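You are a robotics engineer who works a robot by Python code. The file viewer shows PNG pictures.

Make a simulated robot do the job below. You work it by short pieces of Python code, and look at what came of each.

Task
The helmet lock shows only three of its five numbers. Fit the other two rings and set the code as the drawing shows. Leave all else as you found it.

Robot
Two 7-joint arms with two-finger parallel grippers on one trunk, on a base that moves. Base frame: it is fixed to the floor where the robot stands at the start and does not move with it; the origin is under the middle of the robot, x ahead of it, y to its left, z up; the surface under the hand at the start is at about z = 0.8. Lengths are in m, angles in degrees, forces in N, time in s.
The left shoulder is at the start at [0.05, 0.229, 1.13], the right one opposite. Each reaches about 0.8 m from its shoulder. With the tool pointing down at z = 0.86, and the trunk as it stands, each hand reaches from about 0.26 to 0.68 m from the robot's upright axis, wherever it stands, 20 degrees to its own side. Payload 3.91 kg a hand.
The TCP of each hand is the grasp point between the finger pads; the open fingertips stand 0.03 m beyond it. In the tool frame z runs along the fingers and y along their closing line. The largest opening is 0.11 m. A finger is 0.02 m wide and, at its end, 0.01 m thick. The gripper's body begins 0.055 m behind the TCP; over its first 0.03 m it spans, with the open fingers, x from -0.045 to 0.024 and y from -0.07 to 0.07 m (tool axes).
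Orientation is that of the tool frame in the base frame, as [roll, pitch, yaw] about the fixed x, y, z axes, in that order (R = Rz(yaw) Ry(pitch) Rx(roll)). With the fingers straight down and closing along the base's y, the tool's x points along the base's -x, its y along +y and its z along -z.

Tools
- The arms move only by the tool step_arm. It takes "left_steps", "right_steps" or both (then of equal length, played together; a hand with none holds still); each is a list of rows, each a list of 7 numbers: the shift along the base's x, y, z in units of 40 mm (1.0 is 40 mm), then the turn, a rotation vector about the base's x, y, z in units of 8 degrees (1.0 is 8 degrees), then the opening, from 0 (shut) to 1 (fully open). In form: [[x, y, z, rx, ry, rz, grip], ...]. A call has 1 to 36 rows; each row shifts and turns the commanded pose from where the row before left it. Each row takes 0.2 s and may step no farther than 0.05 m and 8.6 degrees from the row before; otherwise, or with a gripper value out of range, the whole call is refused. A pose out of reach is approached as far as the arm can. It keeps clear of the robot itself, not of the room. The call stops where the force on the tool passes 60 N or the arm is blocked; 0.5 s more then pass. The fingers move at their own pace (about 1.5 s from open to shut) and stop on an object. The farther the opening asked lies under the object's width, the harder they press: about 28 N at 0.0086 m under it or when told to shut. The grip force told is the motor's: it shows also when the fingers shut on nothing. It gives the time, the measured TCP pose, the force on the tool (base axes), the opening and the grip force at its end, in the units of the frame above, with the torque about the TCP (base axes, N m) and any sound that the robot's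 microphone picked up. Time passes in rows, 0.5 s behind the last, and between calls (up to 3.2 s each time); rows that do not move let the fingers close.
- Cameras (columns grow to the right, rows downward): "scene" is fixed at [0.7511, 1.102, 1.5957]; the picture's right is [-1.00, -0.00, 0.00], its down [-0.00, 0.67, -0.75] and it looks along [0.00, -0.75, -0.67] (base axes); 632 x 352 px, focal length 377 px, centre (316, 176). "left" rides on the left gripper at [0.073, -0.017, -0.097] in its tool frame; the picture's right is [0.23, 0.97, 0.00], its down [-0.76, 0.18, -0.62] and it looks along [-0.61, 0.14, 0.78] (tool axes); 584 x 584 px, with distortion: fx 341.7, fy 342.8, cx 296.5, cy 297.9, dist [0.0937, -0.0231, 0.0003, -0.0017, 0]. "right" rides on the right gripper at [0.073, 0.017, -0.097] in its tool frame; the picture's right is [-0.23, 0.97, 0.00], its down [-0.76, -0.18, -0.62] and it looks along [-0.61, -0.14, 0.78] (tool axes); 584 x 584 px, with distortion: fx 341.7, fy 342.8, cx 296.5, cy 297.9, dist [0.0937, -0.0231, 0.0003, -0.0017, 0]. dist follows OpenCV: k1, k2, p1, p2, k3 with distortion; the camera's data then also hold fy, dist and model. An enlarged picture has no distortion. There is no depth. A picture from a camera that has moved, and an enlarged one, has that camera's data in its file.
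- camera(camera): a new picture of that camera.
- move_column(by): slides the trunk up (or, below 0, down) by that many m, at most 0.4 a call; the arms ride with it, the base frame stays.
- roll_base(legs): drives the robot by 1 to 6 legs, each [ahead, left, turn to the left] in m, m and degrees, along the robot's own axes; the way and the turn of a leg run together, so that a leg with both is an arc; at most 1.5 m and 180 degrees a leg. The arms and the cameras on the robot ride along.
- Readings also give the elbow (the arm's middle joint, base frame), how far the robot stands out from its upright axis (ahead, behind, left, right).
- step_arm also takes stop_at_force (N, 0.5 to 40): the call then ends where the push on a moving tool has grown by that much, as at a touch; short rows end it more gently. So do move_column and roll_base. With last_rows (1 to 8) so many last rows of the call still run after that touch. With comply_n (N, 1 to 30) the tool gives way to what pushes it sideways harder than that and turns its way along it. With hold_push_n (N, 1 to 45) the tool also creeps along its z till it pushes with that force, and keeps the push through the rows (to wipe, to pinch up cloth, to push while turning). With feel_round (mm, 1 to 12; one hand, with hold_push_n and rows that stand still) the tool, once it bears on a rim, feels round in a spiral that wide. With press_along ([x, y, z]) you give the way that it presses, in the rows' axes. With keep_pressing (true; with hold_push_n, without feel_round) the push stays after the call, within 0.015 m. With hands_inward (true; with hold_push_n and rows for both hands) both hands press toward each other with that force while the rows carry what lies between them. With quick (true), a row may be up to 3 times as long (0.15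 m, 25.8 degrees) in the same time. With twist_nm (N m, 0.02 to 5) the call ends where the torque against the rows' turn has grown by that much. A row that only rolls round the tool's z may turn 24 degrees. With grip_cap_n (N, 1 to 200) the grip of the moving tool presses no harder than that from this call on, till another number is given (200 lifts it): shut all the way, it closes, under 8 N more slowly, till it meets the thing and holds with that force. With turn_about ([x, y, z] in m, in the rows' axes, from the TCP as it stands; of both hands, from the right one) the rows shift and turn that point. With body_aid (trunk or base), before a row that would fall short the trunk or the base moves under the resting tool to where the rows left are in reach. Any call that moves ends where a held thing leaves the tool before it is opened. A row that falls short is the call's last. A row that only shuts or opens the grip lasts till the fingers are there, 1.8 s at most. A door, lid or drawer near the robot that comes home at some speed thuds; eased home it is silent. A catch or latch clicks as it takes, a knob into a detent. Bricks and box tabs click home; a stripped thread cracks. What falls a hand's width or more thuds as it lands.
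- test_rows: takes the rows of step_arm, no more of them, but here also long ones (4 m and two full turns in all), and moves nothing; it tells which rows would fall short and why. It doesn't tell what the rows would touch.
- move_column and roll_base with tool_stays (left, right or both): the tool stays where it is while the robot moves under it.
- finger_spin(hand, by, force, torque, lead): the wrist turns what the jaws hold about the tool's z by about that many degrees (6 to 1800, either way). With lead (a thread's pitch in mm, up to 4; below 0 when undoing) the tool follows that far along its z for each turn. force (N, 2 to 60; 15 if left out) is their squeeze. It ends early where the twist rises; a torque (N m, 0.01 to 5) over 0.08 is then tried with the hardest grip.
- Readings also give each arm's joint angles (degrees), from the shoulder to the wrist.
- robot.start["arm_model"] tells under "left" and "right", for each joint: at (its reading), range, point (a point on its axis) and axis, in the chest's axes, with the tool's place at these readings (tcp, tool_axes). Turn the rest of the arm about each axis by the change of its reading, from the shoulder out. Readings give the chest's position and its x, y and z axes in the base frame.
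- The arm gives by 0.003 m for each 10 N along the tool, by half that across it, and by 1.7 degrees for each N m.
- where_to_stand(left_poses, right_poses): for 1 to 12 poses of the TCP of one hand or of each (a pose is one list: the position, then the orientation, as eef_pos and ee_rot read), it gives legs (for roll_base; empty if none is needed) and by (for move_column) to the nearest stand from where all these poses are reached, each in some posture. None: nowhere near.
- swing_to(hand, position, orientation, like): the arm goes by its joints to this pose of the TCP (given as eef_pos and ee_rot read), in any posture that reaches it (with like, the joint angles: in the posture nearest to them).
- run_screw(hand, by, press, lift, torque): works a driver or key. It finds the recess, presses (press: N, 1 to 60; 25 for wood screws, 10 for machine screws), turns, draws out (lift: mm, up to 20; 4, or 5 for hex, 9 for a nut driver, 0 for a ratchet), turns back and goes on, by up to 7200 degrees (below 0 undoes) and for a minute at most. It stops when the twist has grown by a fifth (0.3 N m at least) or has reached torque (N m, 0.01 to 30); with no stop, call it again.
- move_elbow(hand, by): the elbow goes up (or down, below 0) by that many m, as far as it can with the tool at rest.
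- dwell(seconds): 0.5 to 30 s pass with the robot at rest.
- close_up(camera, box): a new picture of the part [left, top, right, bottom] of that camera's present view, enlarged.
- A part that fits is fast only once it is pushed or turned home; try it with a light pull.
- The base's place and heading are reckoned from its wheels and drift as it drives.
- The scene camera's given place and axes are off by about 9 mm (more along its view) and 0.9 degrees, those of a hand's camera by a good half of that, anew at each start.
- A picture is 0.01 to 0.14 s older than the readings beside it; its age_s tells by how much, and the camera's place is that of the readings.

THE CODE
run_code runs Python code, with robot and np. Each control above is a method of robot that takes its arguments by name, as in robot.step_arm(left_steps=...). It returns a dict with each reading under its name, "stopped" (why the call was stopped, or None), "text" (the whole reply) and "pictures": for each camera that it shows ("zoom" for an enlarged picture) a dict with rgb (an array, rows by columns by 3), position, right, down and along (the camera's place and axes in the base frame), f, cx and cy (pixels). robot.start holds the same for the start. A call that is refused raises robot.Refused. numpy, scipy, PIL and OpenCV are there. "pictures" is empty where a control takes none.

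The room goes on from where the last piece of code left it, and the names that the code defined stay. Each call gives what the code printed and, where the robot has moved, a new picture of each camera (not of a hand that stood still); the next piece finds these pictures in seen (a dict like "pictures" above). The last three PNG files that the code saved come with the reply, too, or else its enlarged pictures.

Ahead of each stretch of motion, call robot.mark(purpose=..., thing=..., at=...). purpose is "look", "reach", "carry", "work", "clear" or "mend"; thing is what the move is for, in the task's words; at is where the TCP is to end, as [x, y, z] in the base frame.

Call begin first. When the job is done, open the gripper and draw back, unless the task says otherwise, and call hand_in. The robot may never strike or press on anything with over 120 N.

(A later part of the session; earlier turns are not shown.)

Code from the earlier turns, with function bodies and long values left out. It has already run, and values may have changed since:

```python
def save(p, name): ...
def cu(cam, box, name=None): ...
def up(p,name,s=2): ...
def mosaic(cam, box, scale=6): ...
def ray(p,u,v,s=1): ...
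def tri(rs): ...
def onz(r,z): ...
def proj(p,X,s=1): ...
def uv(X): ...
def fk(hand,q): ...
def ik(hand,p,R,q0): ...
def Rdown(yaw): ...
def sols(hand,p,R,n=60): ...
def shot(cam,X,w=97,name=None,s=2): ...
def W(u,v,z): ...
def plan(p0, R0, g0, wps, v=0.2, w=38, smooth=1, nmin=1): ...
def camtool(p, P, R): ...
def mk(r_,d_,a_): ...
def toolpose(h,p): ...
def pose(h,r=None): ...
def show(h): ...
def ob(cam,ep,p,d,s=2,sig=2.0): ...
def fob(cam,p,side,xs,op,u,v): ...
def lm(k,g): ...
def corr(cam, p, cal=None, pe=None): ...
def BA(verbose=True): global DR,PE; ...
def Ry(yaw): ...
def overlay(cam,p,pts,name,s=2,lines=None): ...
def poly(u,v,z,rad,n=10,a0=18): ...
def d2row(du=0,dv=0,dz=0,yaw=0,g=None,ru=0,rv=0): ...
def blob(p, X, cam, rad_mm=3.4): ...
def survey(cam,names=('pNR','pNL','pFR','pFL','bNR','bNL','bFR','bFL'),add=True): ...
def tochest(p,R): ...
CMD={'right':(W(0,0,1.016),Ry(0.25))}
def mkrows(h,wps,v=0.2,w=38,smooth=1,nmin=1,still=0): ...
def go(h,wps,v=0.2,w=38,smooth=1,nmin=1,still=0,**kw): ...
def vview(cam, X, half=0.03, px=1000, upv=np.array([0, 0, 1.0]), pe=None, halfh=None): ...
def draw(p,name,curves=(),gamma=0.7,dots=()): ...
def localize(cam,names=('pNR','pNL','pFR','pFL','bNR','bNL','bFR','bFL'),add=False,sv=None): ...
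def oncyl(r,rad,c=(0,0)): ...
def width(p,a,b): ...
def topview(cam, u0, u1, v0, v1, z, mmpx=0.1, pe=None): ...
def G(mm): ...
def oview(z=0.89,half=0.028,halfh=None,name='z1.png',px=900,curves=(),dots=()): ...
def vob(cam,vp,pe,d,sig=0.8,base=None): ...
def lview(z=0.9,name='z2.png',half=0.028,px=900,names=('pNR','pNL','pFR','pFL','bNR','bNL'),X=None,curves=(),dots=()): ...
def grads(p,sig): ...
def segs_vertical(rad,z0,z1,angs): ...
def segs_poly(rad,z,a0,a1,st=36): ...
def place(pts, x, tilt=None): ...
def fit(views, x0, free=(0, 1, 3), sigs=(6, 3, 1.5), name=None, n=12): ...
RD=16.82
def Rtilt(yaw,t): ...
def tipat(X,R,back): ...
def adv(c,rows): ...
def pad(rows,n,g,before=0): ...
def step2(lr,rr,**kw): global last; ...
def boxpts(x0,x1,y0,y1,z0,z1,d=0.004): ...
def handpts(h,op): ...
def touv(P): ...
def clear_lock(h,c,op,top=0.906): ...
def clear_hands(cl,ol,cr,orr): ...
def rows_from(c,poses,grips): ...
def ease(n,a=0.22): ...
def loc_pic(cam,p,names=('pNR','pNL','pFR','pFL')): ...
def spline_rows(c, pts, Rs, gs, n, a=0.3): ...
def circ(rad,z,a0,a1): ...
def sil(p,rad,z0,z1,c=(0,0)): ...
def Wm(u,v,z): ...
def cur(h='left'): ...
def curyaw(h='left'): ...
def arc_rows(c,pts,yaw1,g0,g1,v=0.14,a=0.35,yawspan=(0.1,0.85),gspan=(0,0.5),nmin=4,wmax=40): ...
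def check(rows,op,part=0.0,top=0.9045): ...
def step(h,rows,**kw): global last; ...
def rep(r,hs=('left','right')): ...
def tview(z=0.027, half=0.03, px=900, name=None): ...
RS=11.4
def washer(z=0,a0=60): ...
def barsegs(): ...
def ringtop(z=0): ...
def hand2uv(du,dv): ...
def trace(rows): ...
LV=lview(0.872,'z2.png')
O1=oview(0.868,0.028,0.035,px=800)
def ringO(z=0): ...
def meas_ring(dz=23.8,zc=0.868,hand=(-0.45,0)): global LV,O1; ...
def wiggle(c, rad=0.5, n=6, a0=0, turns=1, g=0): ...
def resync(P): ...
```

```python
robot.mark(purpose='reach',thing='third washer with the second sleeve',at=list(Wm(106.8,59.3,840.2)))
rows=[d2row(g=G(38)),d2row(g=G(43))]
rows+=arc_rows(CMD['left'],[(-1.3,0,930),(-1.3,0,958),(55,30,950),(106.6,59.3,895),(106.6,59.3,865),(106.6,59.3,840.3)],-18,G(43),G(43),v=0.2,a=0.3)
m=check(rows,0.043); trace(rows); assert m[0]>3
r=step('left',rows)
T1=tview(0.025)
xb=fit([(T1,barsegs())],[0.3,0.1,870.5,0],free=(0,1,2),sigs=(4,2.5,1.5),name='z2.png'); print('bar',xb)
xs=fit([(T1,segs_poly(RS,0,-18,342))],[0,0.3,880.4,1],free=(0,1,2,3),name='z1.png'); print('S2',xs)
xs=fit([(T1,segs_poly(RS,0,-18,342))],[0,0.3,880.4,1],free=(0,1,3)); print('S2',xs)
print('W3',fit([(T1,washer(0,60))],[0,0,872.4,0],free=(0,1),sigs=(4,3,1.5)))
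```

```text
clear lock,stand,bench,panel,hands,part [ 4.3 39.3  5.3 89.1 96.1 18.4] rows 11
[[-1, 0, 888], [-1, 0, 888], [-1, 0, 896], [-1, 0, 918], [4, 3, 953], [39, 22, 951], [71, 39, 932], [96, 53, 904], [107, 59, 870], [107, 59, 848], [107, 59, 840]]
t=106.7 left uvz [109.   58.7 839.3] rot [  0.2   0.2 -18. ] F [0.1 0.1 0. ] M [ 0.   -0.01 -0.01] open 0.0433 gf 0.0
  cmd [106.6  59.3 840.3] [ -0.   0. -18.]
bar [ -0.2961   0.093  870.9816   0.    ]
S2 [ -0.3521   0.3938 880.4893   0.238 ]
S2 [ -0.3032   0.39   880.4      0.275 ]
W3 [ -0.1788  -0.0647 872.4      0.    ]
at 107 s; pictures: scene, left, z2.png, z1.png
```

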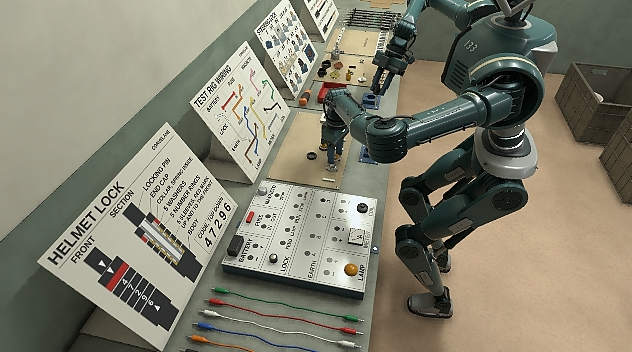

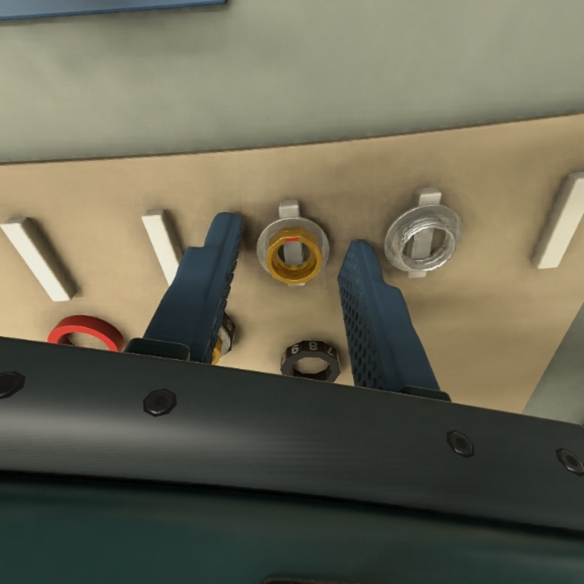

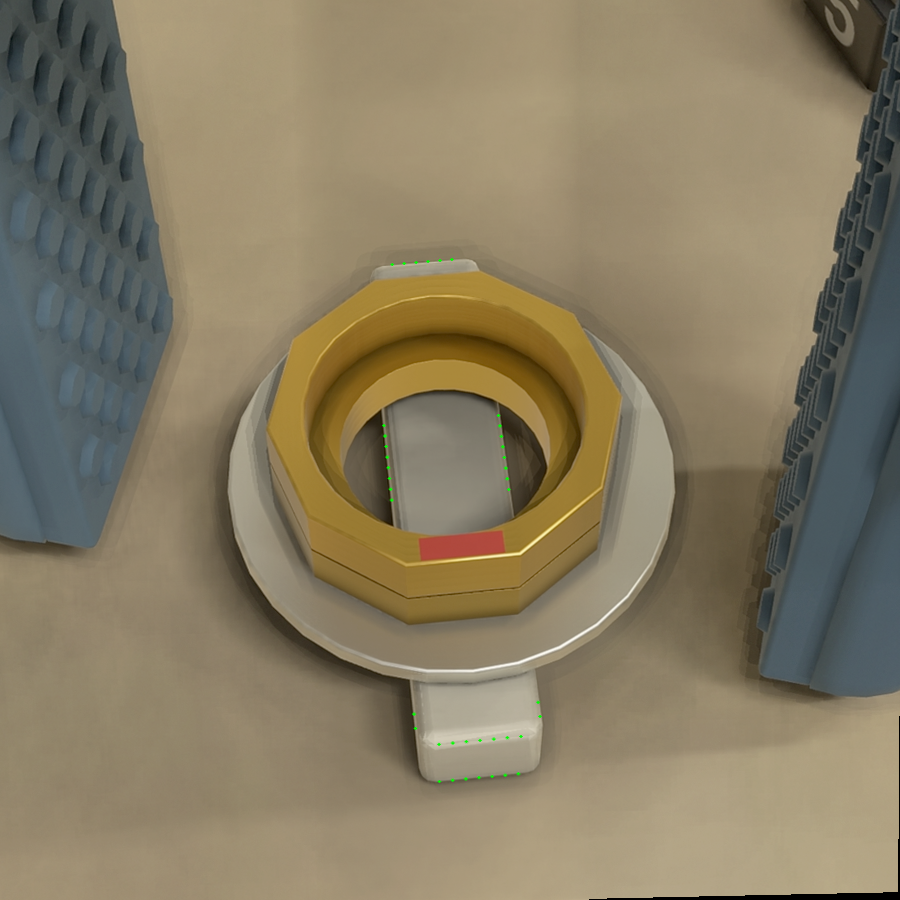

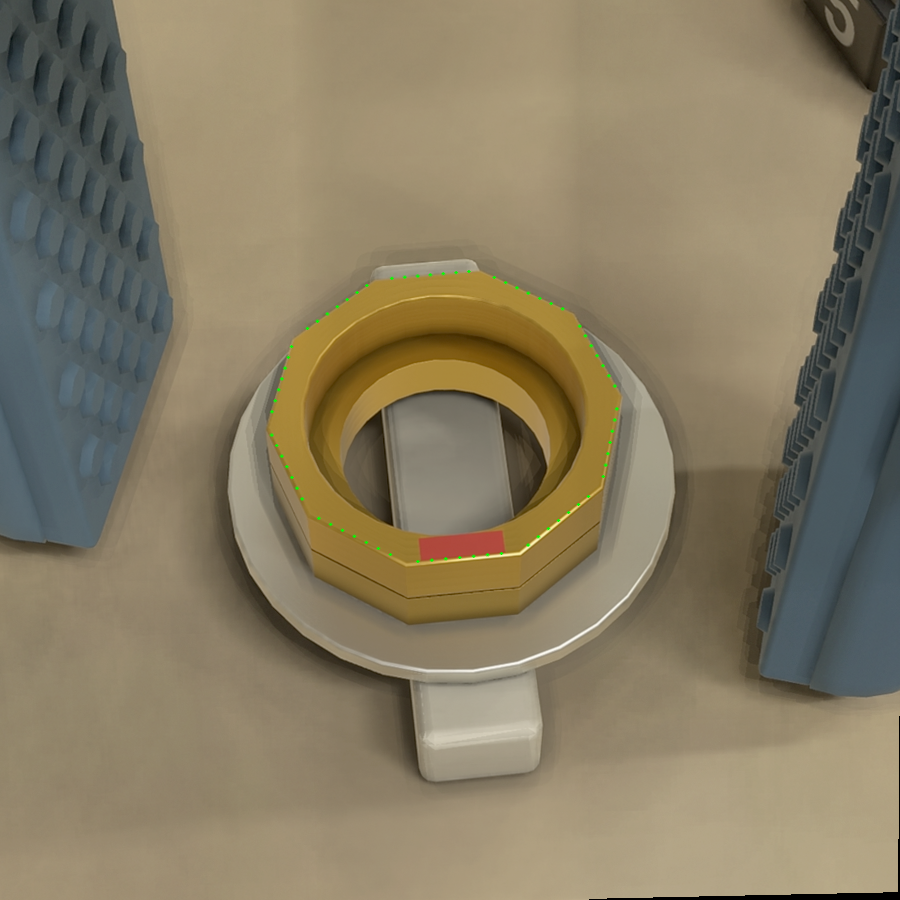

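```python
r=step('left',[d2row(g=G(33)),d2row(g=0),d2row(g=0),d2row(g=0),d2row(g=0)],grip_cap_n=16)
T1=tview(0.025)
xs=fit([(T1,segs_poly(RS,0,-18,342))],[-0.3,0.4,880.4,0.3],free=(0,1,2,3),name='z1.png',sigs=(4,2,1.5)); print('S2',xs)
print('W3',fit([(T1,washer(0,108)+circ(15,0,40,60)+circ(15,0,280,320))],[0,0,xs[2]-8,0],free=(0,1),sigs=(3,1.5)))
robot.mark(purpose='carry',thing='third washer with the second sleeve',at=list(Wm(0,0,895)))
rows=arc_rows(CMD['left'],[(106.6,59.3,895),(55,30,950),(-1.0,-0.4,952),(-1.0,-0.4,942),(-1.0,-0.4,935.5)],-18,0,0,v=0.14,a=0.4)
m=check(rows,0.029); trace(rows)
```

```text
t=108.3 left uvz [108.9  58.6 839.8] rot [  0.2   0.2 -18. ] F [-0.8 -0.3  0.4] M [-0.03 -0.01  0.03] open 0.0284 gf 16.5
  cmd [106.6  59.3 840.3] [ -0.   0. -18.]
S2 [ -1.2281   0.6493 881.116    0.3866]
W3 [ -0.7574   0.248  873.116    0.    ]
clear lock,stand,bench,panel,hands,part [ 1.  67.2  8.3 90.6 95.  16.4] rows 12
[[107, 59, 843], [107, 59, 852], [107, 59, 867], [104, 58, 887], [91, 51, 910], [73, 40, 930], [52, 29, 945], [30, 16, 951], [11, 6, 951], [-1, 0, 947], [-1, 0, 938], [-1, 0, 936]]
at 108 s; pictures: scene, left, z1.png
```

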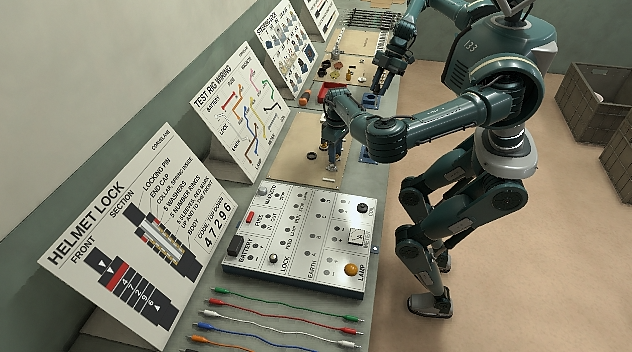

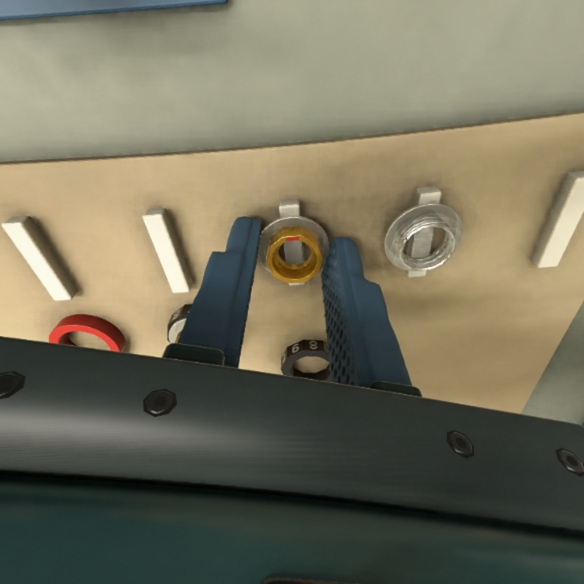

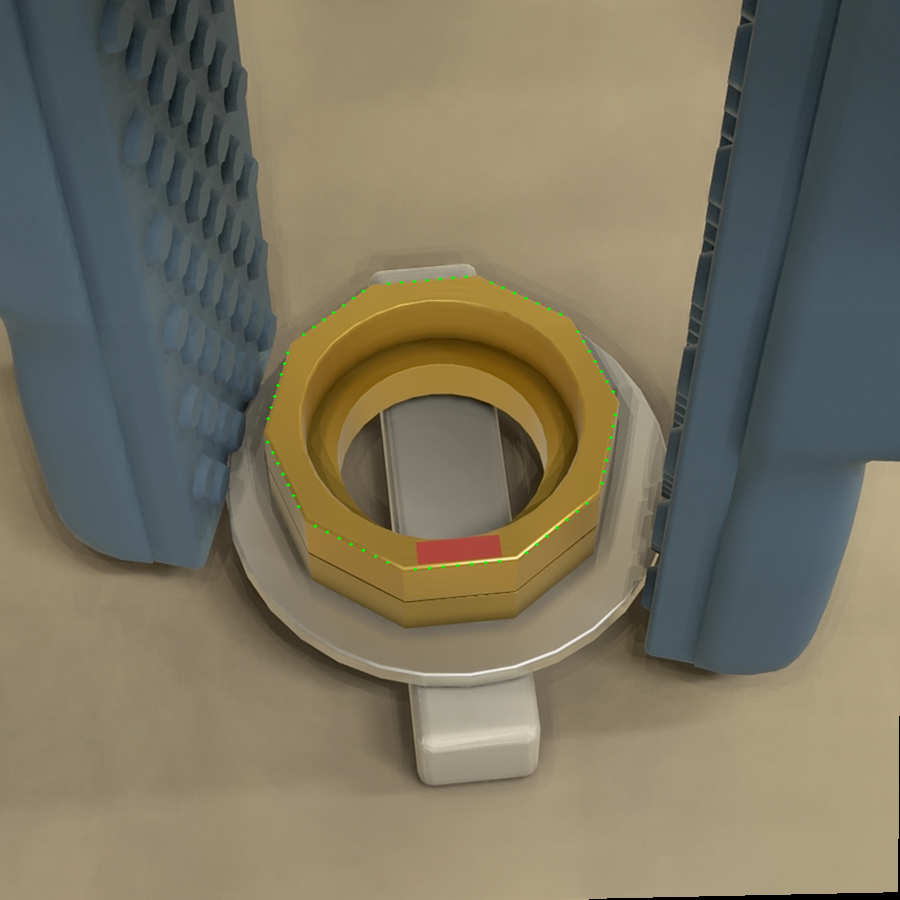

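```python
rows=arc_rows(CMD['left'],[(106.6,59.3,895),(55,30,950),(-0.5,-0.7,952),(-0.5,-0.7,942),(-0.5,-0.7,935.5)],-18,0,0,v=0.14,a=0.4)
r=step('left',rows)
def tubeO(z0,z1): return sil(O1,6.5,z0,z1)
def meas_sl(dz,guess=(-0.8,0.6),ztube=(875,893),washer_=True):
    global LV,O1
    pe,P,R=localize('left',('pNR','pNL','pFR','pFL','bNR','bNL')); h=uv(P)*1000
    LV=vview('left',Wm(0,0,h[2]-dz-8),0.028,900,pe=pe); LV['P']=P
    O1=oview((h[2]-42)/1000,0.028,0.035,px=800)
    xs=fit([(LV,segs_poly(RS,0,-18,342))],[h[0]+guess[0],h[1]+guess[1],h[2]-dz,0.3],free=(0,1,3),name='z2.png',sigs=(5,3,1.5)); print('sleeve L',xs)
    xt=fit([(O1,tubeO(*ztube))],[-0.3,0,0,0],free=(0,),sigs=(4,2,1.5)); print('tube O',xt)
    if washer_:
        xw=fit([(O1,circ(15,0,132,186)+circ(15,-1.5,168,198)+circ(15,0,318,372)+circ(15,-1.5,306,336))],[h[0]-0.2,h[1]+0.2,h[2]-dz-8+0.5,0],free=(0,2),sigs=(4,2,1.5),name='z1.png'); print('washer O',xw)
        xw2=fit([(LV,washer(0,108)+circ(15,0,40,60)+circ(15,0,280,320))],[h[0]-0.4,h[1]+0.2,h[2]-dz-8,0],free=(0,1),sigs=(3,1.5)); print('washer L',xw2)
    return xs
xs=meas_sl(19.6)
xt=fit([(LV,sil(LV,6.5,866,878))],[-0.35,0,0,0],free=(1,),sigs=(3,1.5)); print('tube L',xt)
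```

```text
t=111.0 left uvz [  0.7  -1.4 936.1] rot [  0.2   0.2 -18. ] F [ 0.1 -0.6 -0.2] M [ 0.02  0.   -0.02] open 0.0284 gf 16.2
  cmd [ -0.5  -0.7 935.5] [  0.   0. -18.]
  pNR [-0.4  2. ] 1.05;  pNL [0.3 1.5] 1.07;  pFR [-0.3  2.2] 0.98;  pFL [0.8 1.8] 0.99;  bNR [-0.4  3.4] 1.03;  bNL [2.8 0.9] 1.09;
  seen left [  0.74  -1.29 934.76] [  0.24   0.05 -18.1 ] res 0.2 n 6
  pNR [-5.2 -2.5] 1.13;  pNL [-5.2 -2.2] 1.15;  pFR [-3.3 -2.1] 1.02;  bNR [ 1. -1.] 0.93;
  seen right [   3.16 -211.74  946.05] [ 13.27 -25.87  52.46] res 0.7 n 4
sleeve L [  0.0214  -0.6105 915.158    0.1076]
tube O [0.0253 0.     0.     0.    ]
washer O [  0.2239  -1.0878 908.0337   0.    ]
washer L [  0.3237  -1.0107 907.158    0.    ]
tube L [-0.35   0.077  0.     0.   ]
at 111 s; pictures: scene, left, z2.png, z1.png
```

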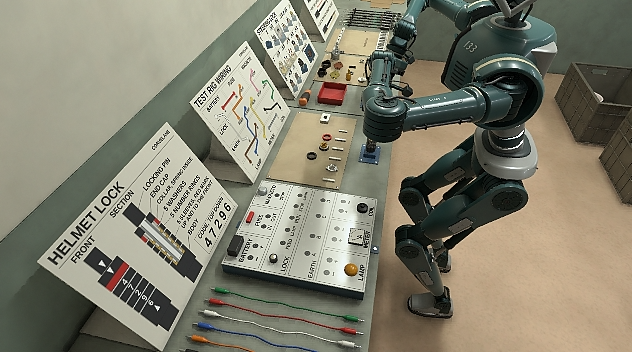

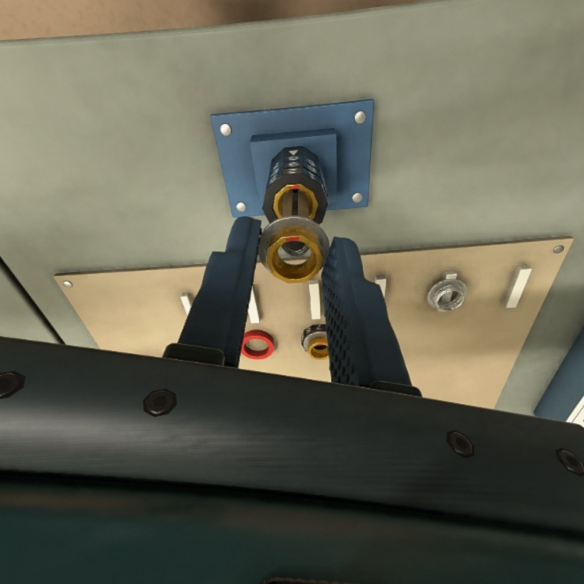

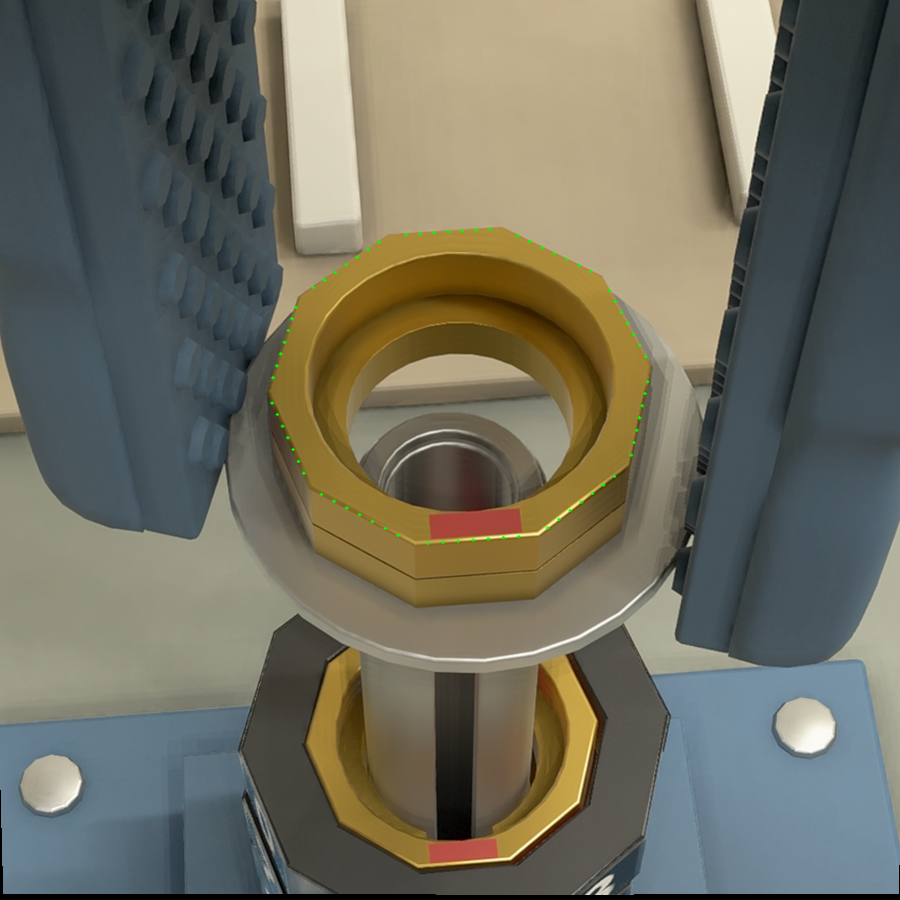

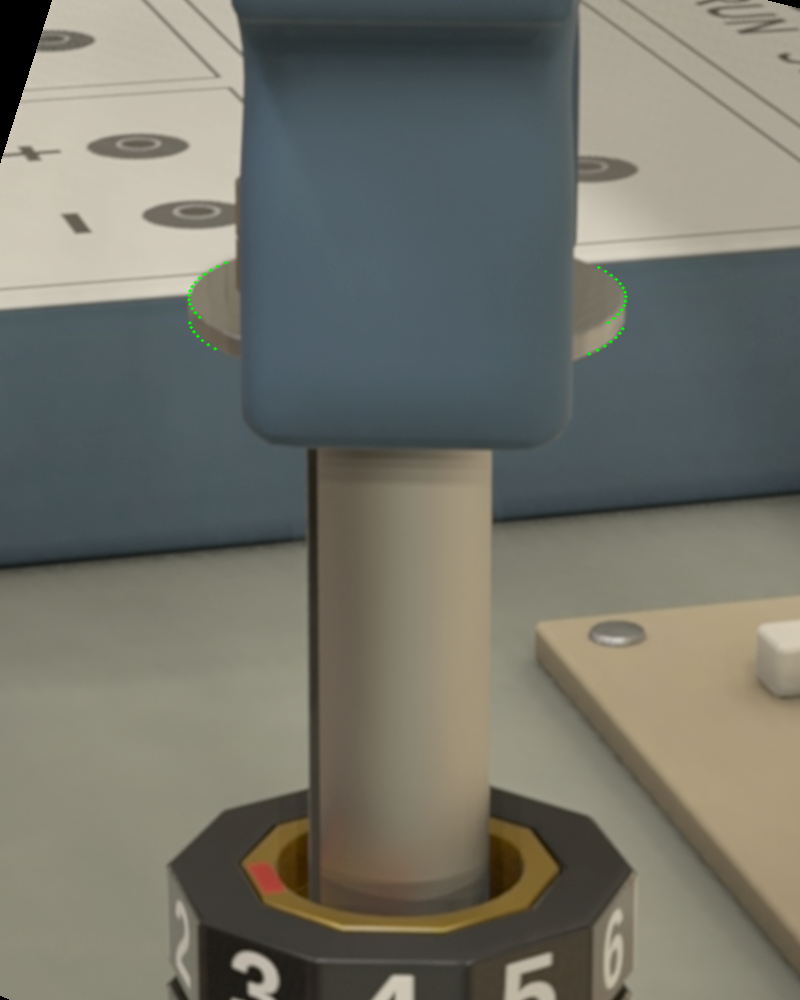

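```python
import inspect
xs=meas_sl(19.6); print(cur(),uv(LV['P'])*1000)
```

```text
pNR [-0.4  2. ] 1.06;  pNL [0.3 1.5] 1.07;  pFR [-0.3  2.1] 0.98;  pFL [0.7 1.9] 0.99;  bNR [-0.2  3.4] 1.03;  bNL [2.6 0.8] 1.09;
  seen left [  0.72  -1.28 934.78] [  0.24   0.05 -18.1 ] res 0.2 n 6
  pNR [-5.1 -2.6] 1.12;  pNL [-5.2 -2.2] 1.16;  pFR [-3.4 -2.1] 1.01;  bNR [ 1. -1.] 0.92;
  seen right [   3.15 -211.75  946.05] [ 13.27 -25.87  52.46] res 0.7 n 4
sleeve L [ -0.0034  -0.5761 915.1835   0.233 ]
tube O [0.0284 0.     0.     0.    ]
washer O [  0.2262  -1.0824 908.0327   0.    ]
washer L [  0.3041  -0.9982 907.1835   0.    ]
[ -0.5  -0.7 935.5] [  0.7227  -1.2824 934.7835]
at 111 s; pictures: z2.png, z1.png
```

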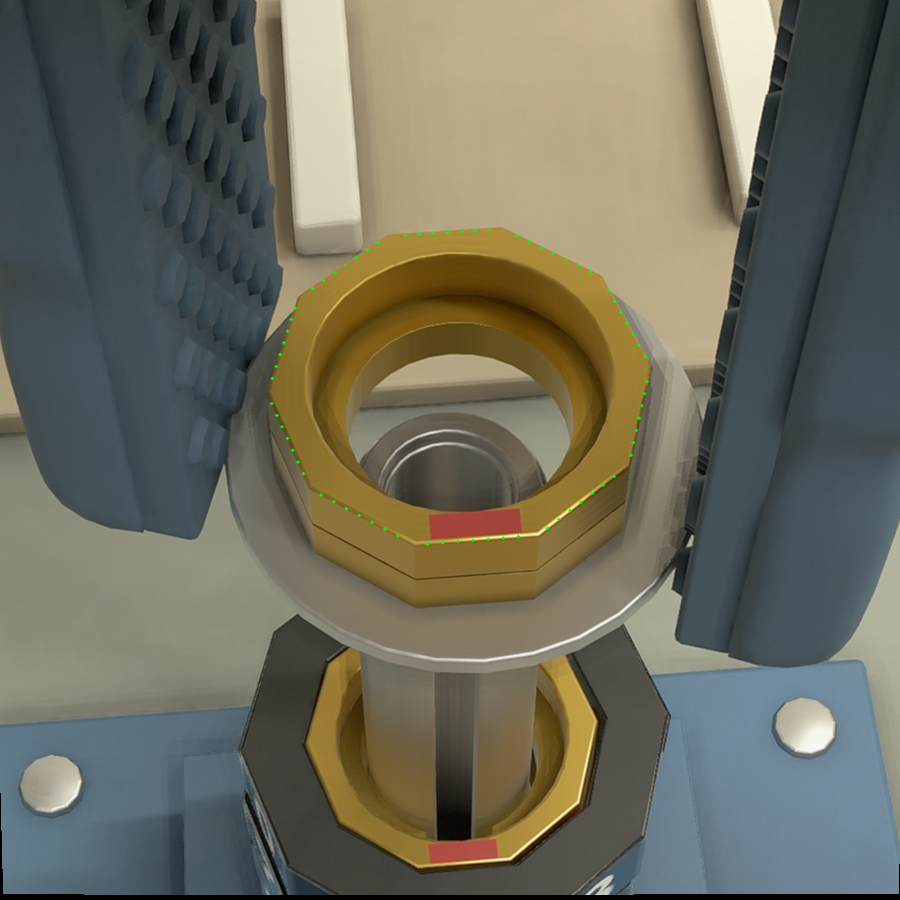

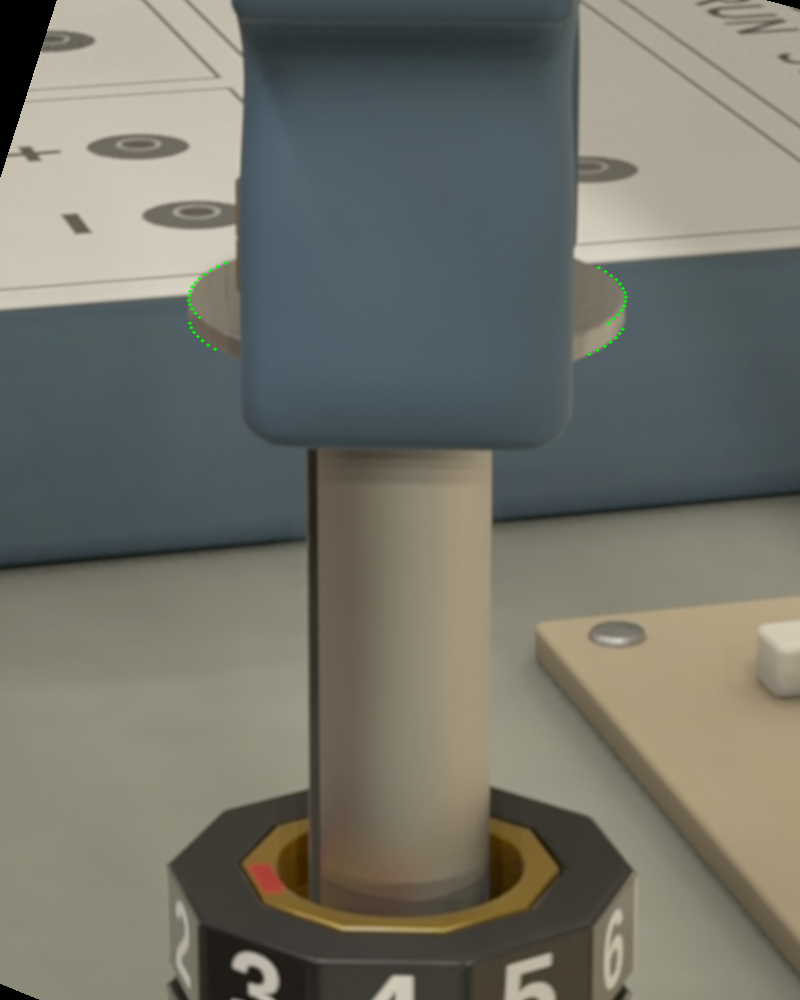

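```python
robot.mark(purpose='carry',thing='washer and sleeve 2 onto the tube',at=list(W(-0.0008,0,0.895)))
r=step('left',[d2row(-0.15,0.4,-1.6,g=0),d2row(-0.1,0.25,-1.4,g=0)],stop_at_force=3)
xs=meas_sl(19.6,guess=(-0.73,0.7))
```

```text
t=111.9 left uvz [  0.4  -1.3 931.3] rot [  0.2   0.2 -18. ] F [ 0.1 -0.1 -0.5] M [ 0.02 -0.03  0.03] open 0.0284 gf 16.7
  cmd [ -0.75  -0.05 932.5 ] [  0.   0. -18.]
  pNR [-0.  -0.7] 1.06;  pNL [ 3.9 -0.9] 1.07;  pFR [0.1 1.3] 0.99;  pFL [3.3 1.5] 0.99;  bNR [-2.9  2.9] 1.04;  bNL [8.6 2.8] 1.08;
  seen left [  0.27  -0.82 931.98] [  0.25  -0.01 -18.08] res 0.2 n 6
  pNR [-6.  -3.2] 1.12;  pNL [-6.2 -2.6] 1.14;  pFR [-4.1 -2.6] 1.02;  bNR [-0.  -1.8] 0.93;
  seen right [   3.18 -211.76  946.01] [ 13.28 -25.86  52.46] res 0.8 n 4
sleeve L [ -0.4405  -0.1237 912.3797   0.2423]
tube O [0.0263 0.     0.     0.    ]
washer O [ -0.1584  -0.6249 905.2411   0.    ]
washer L [ -0.1233  -0.5392 904.3797   0.    ]
at 112 s; pictures: scene, z2.png, z1.png
```

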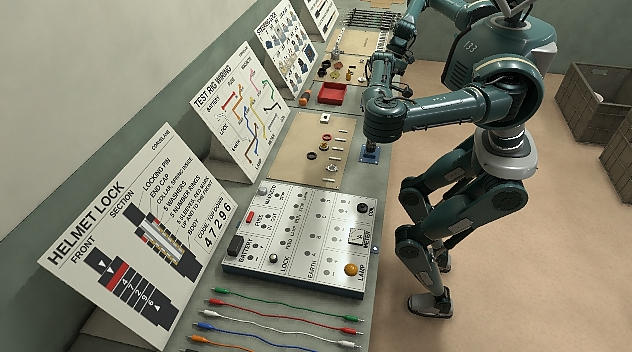

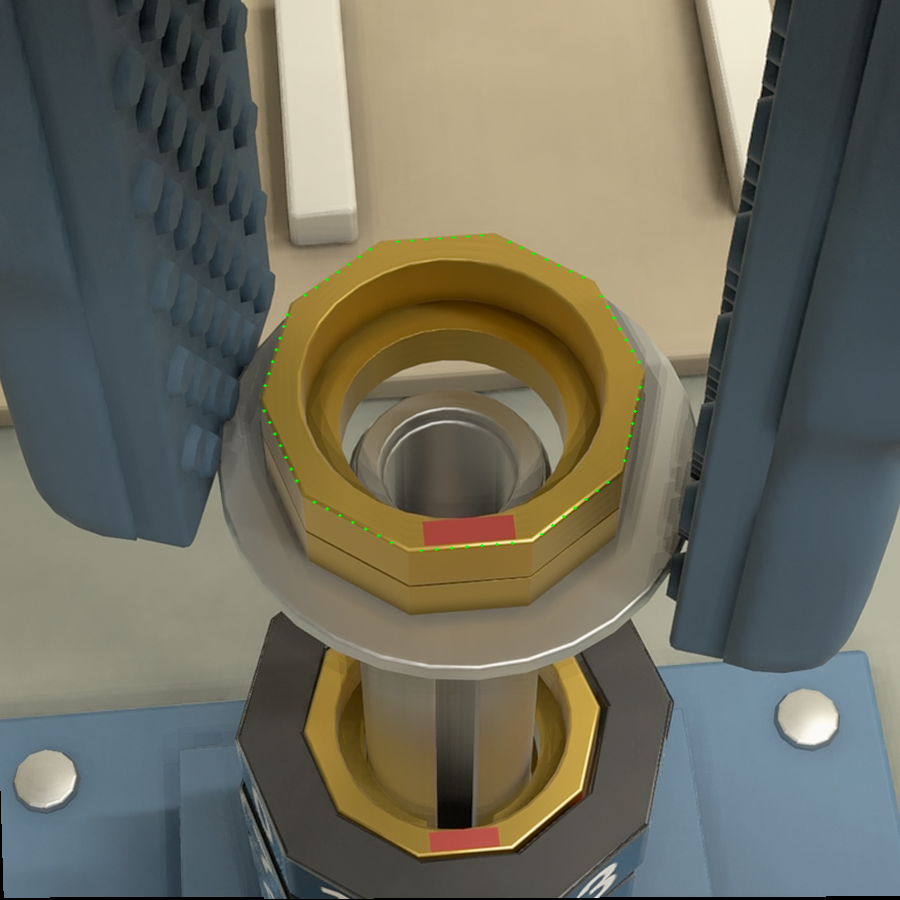

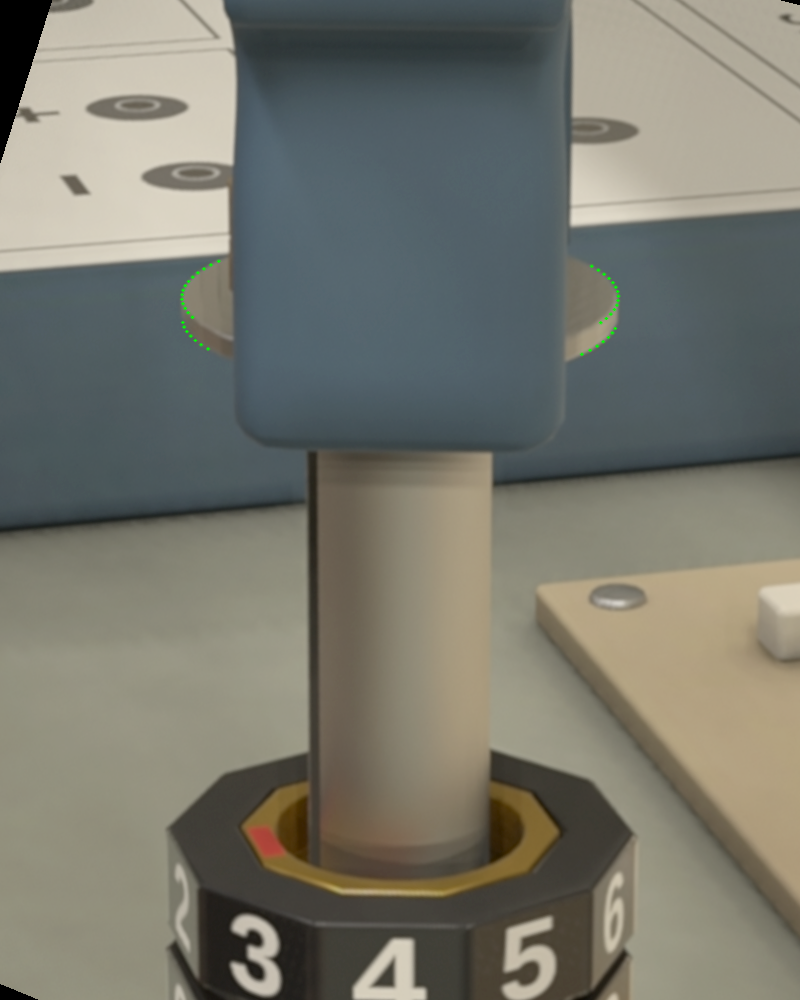

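```python
r=step('left',[d2row(0.1,0.15,-1.2,g=0)]+[d2row(dz=-1.6,g=0)]*3,stop_at_force=3)
xs=meas_sl(19.6,guess=(-0.73,0.7),ztube=(875,888))
```

```text
t=113.0 left uvz [  0.2  -2.  925.1] rot [  0.2   0.2 -18. ] F [-0.4  0.6  0. ] M [ 0.   -0.02  0.03] open 0.0284 gf 15.9
  cmd [ -0.65   0.1  926.5 ] [  0.   0. -18.]
  pNR [-3.5  5.8] 1.05;  pNL [0.6 5.5] 1.06;  pFR [-2.7  7.1] 0.99;  pFL [0.8 6.9] 1.0;  bNR [-4.9  8. ] 1.03;  bNL [7.4 7.9] 1.09;
  seen left [  0.49  -0.95 926.38] [  0.24   0.04 -18.1 ] res 0.3 n 6
  pNR [-5.6 -2.9] 1.12;  pNL [-5.6 -2.5] 1.15;  pFR [-3.4 -2.4] 1.01;  bNR [ 0.9 -1.4] 0.93;
  seen right [   3.15 -211.75  946.02] [ 13.27 -25.86  52.46] res 0.7 n 4
sleeve L [ -0.2321  -0.2499 906.7833   0.2176]
tube O [0.0366 0.     0.     0.    ]
washer O [ -0.05    -0.7515 899.6897   0.    ]
washer L [  0.0679  -0.6701 898.7833   0.    ]
at 113 s; pictures: scene, left, z2.png, z1.png
```

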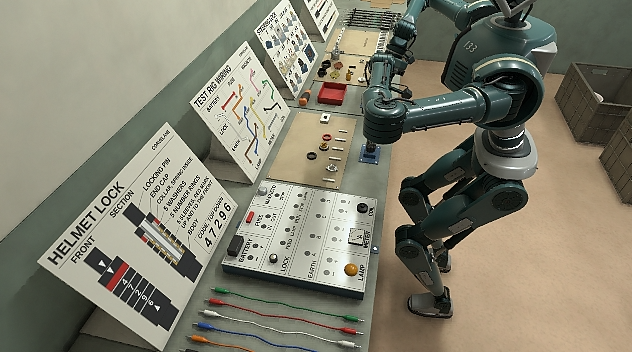

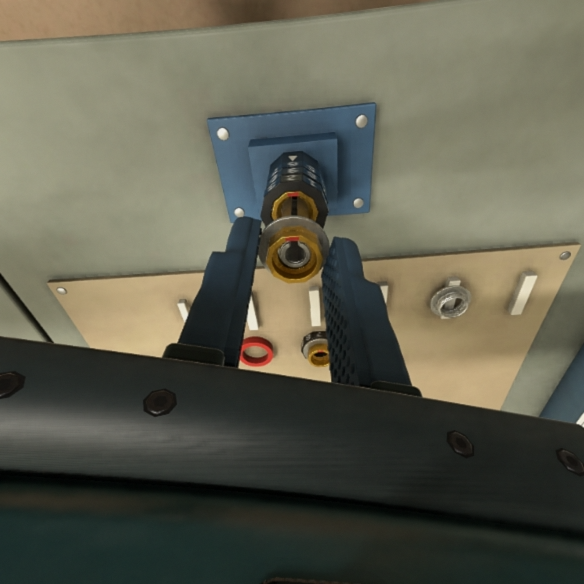

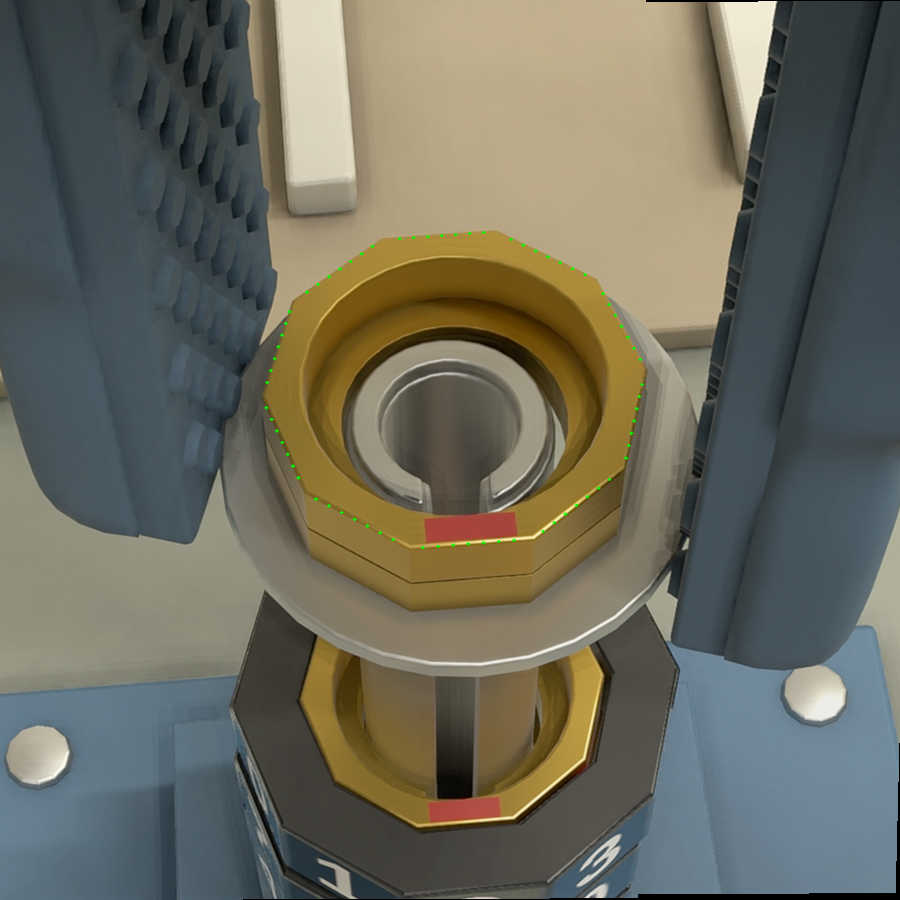

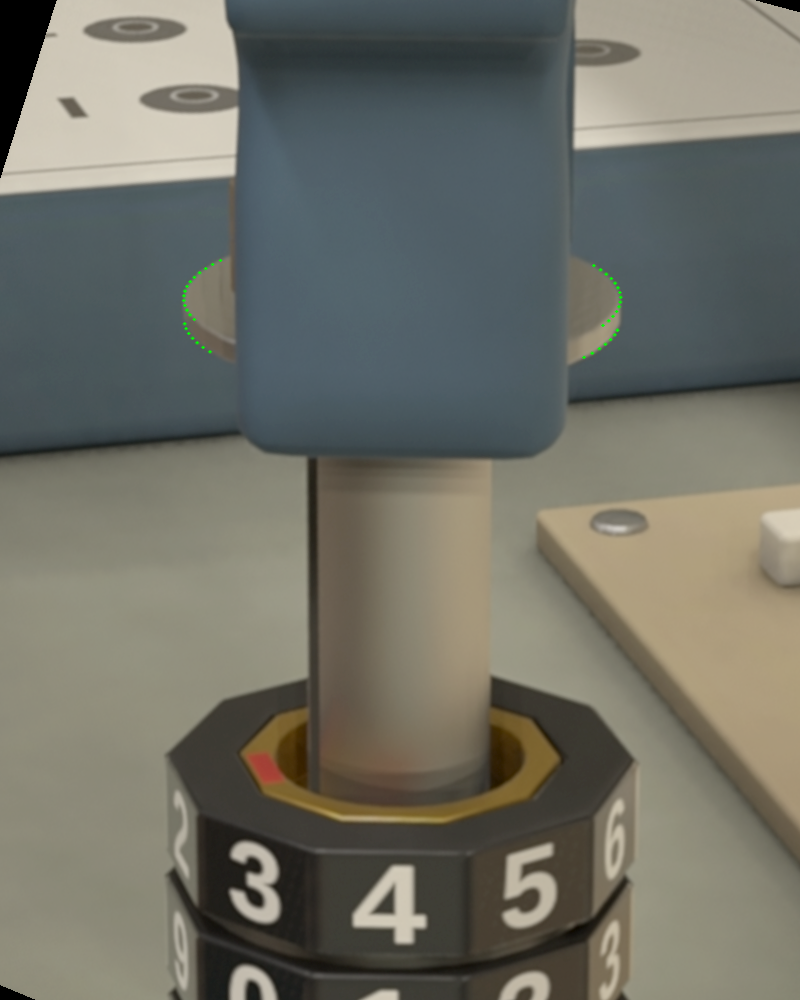

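```python
rows=[d2row(-0.05,0.1,-4.6,g=0)]*5+[d2row(dz=-3.5,g=0),d2row(dz=-2.5,g=0)]+[d2row(dz=-1.1,g=0)]*4
r=step('left',rows,stop_at_force=2.5)
xs=meas_sl(19.6,guess=(-0.73,0.7),ztube=(880,888),washer_=False); print(r['stopped'])
```

```text
t=115.9 left uvz [ -0.4   0.6 895.6] rot [  0.2   0.2 -18. ] F [-0.6  0.3  0.1] M [-0.    0.05 -0.01] open 0.0284 gf 16.6
  !! ["stopped in row 11 (left hand): the force on the tool changed by as much as was asked; the commanded pose now lies on the row's line, as far along as the tool got"]
  cmd [ -0.9    0.6  895.82] [  0.   0. -18.]
  pNR [6.  0.2] 1.05;  pNL [11.1 -0.1] 1.05;  pFL [9.3 2.7] 0.98;
  seen left [  0.68   0.54 895.04] [  0.18  -0.01 -18.09] res 0.2 n 3
  pNR [-5.3 -3.1] 1.11;  pNL [-5.1 -2.6] 1.15;  pFR [-3.4 -2.4] 1.01;  bNR [ 1.  -1.5] 0.93;
  seen right [   3.06 -211.75  946.  ] [ 13.27 -25.85  52.45] res 0.8 n 4
sleeve L [  0.2253   0.2516 875.4396   1.0577]
tube O [-0.1603  0.      0.      0.    ]
stopped in row 11 (left hand): the force on the tool changed by as much as was asked; the commanded pose now lies on the row's line, as far along as the tool got
at 116 s; pictures: scene, left, z1.png, z2.png
```

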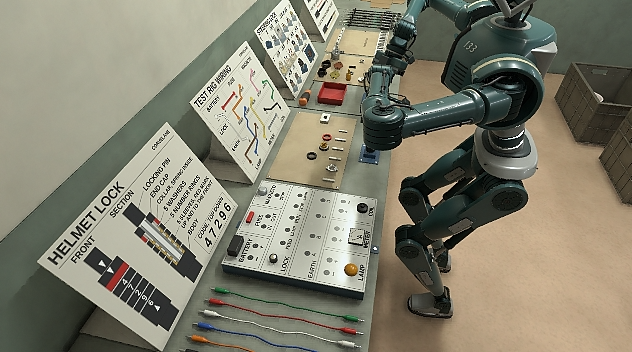

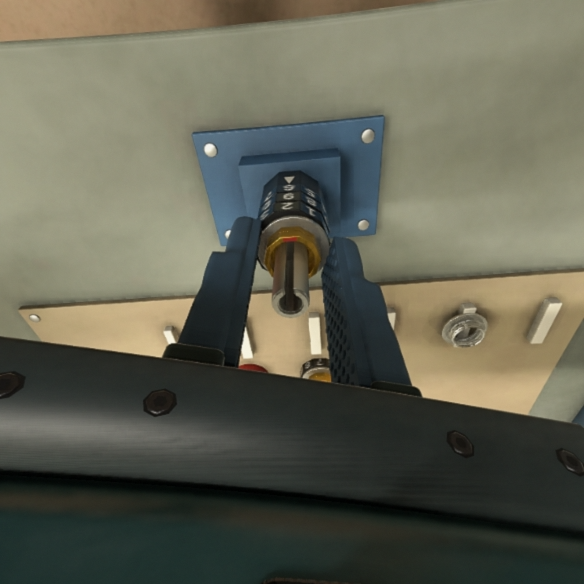

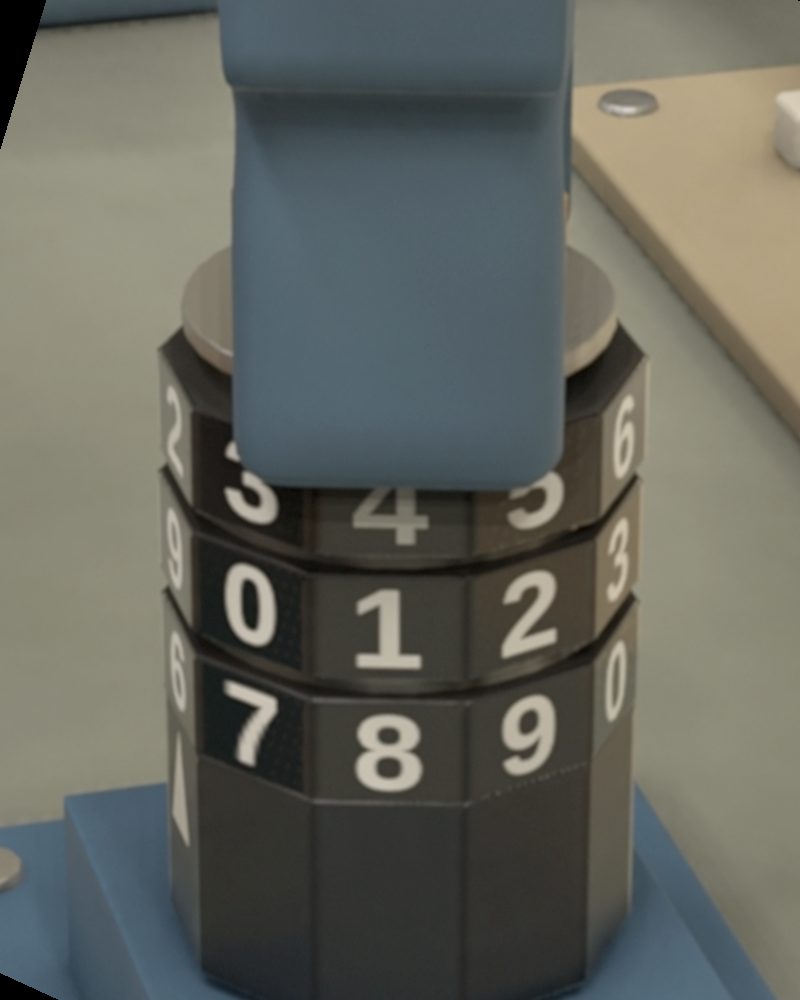

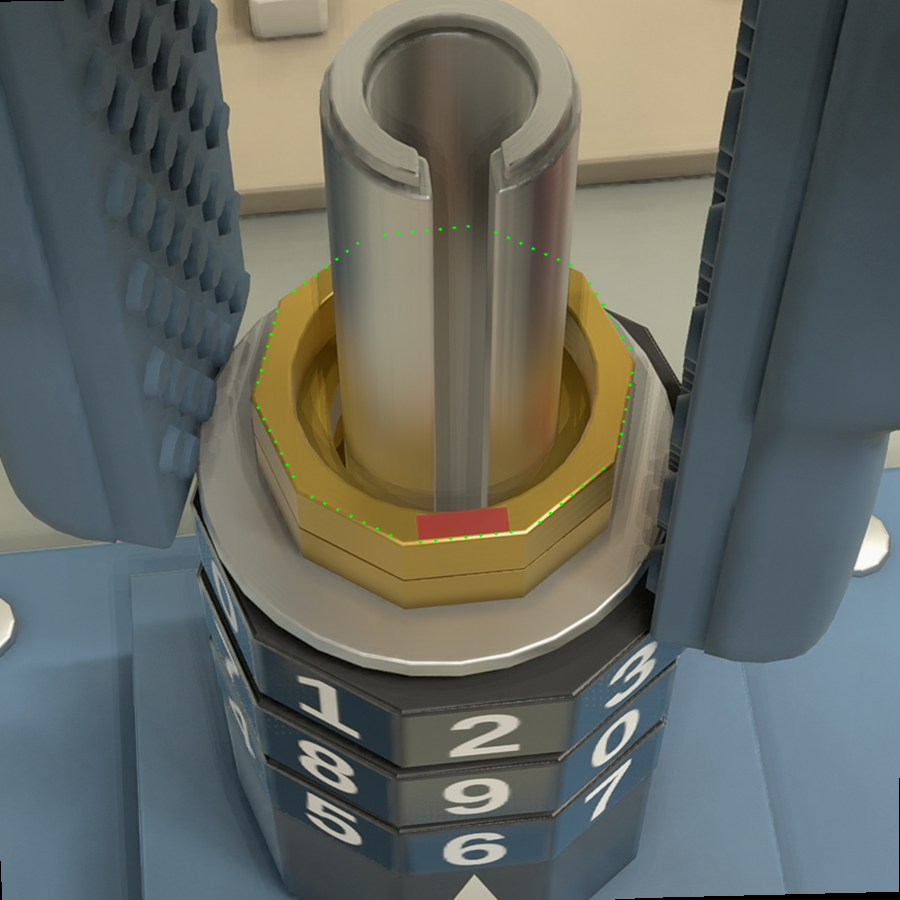

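```python
def meas_w(dz,zr):
    h=uv(LV['P'])*1000
    xw=fit([(O1,circ(15,0,132,186)+circ(15,-1.5,168,198)+circ(15,0,318,372)+circ(15,-1.5,306,336))],[-0.3,0.5,h[2]-dz+0.5,0],free=(0,2),sigs=(4,2,1.5),name='z1.png'); print('washer O',xw)
    xw2=fit([(LV,washer(0,108)+circ(15,0,40,60)+circ(15,0,280,320))],[h[0]-0.4,h[1]+0.2,h[2]-dz,0],free=(0,1),sigs=(3,1.5),name='z2.png'); print('washer L',xw2)
    xr=fit([(LV,segs_poly(RD,0,126,234)+segs_vertical(RD,0,-8,(162,198)) if False else segs_poly(RD,0,126,234))],[-0.3,0.05,zr-0.6,0],free=(0,1,3),sigs=(3,1.5),name='z3.png'); print('ring L',xr)
meas_w(27.6,864.8)
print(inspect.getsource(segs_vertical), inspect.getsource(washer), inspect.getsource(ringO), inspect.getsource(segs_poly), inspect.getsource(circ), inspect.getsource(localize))
```

```text
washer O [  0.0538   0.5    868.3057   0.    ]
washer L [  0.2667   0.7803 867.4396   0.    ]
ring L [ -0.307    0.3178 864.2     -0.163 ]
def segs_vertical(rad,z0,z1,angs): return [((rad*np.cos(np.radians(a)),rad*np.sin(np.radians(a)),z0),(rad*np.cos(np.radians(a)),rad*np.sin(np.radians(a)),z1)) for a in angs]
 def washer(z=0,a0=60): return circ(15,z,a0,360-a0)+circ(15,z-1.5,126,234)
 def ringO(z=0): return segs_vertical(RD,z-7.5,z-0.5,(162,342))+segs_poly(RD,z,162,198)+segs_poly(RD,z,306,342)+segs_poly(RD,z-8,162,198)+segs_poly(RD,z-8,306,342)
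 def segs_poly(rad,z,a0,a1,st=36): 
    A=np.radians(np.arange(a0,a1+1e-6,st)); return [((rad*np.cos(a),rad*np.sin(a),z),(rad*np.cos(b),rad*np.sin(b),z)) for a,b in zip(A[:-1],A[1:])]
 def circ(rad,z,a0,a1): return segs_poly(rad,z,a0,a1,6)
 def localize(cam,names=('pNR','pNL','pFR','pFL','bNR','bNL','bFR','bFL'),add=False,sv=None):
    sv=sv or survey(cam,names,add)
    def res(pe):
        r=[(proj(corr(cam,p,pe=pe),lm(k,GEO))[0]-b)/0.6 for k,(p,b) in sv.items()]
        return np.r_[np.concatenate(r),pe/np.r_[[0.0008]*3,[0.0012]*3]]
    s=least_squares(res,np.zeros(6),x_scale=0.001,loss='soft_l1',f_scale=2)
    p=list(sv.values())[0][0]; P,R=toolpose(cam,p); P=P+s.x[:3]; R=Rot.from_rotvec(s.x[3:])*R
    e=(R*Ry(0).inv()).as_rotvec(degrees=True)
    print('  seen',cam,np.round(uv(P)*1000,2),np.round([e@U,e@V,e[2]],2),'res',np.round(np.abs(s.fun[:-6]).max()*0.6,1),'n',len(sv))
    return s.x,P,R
at 116 s; pictures: z1.png, z2.png, z3.png
```

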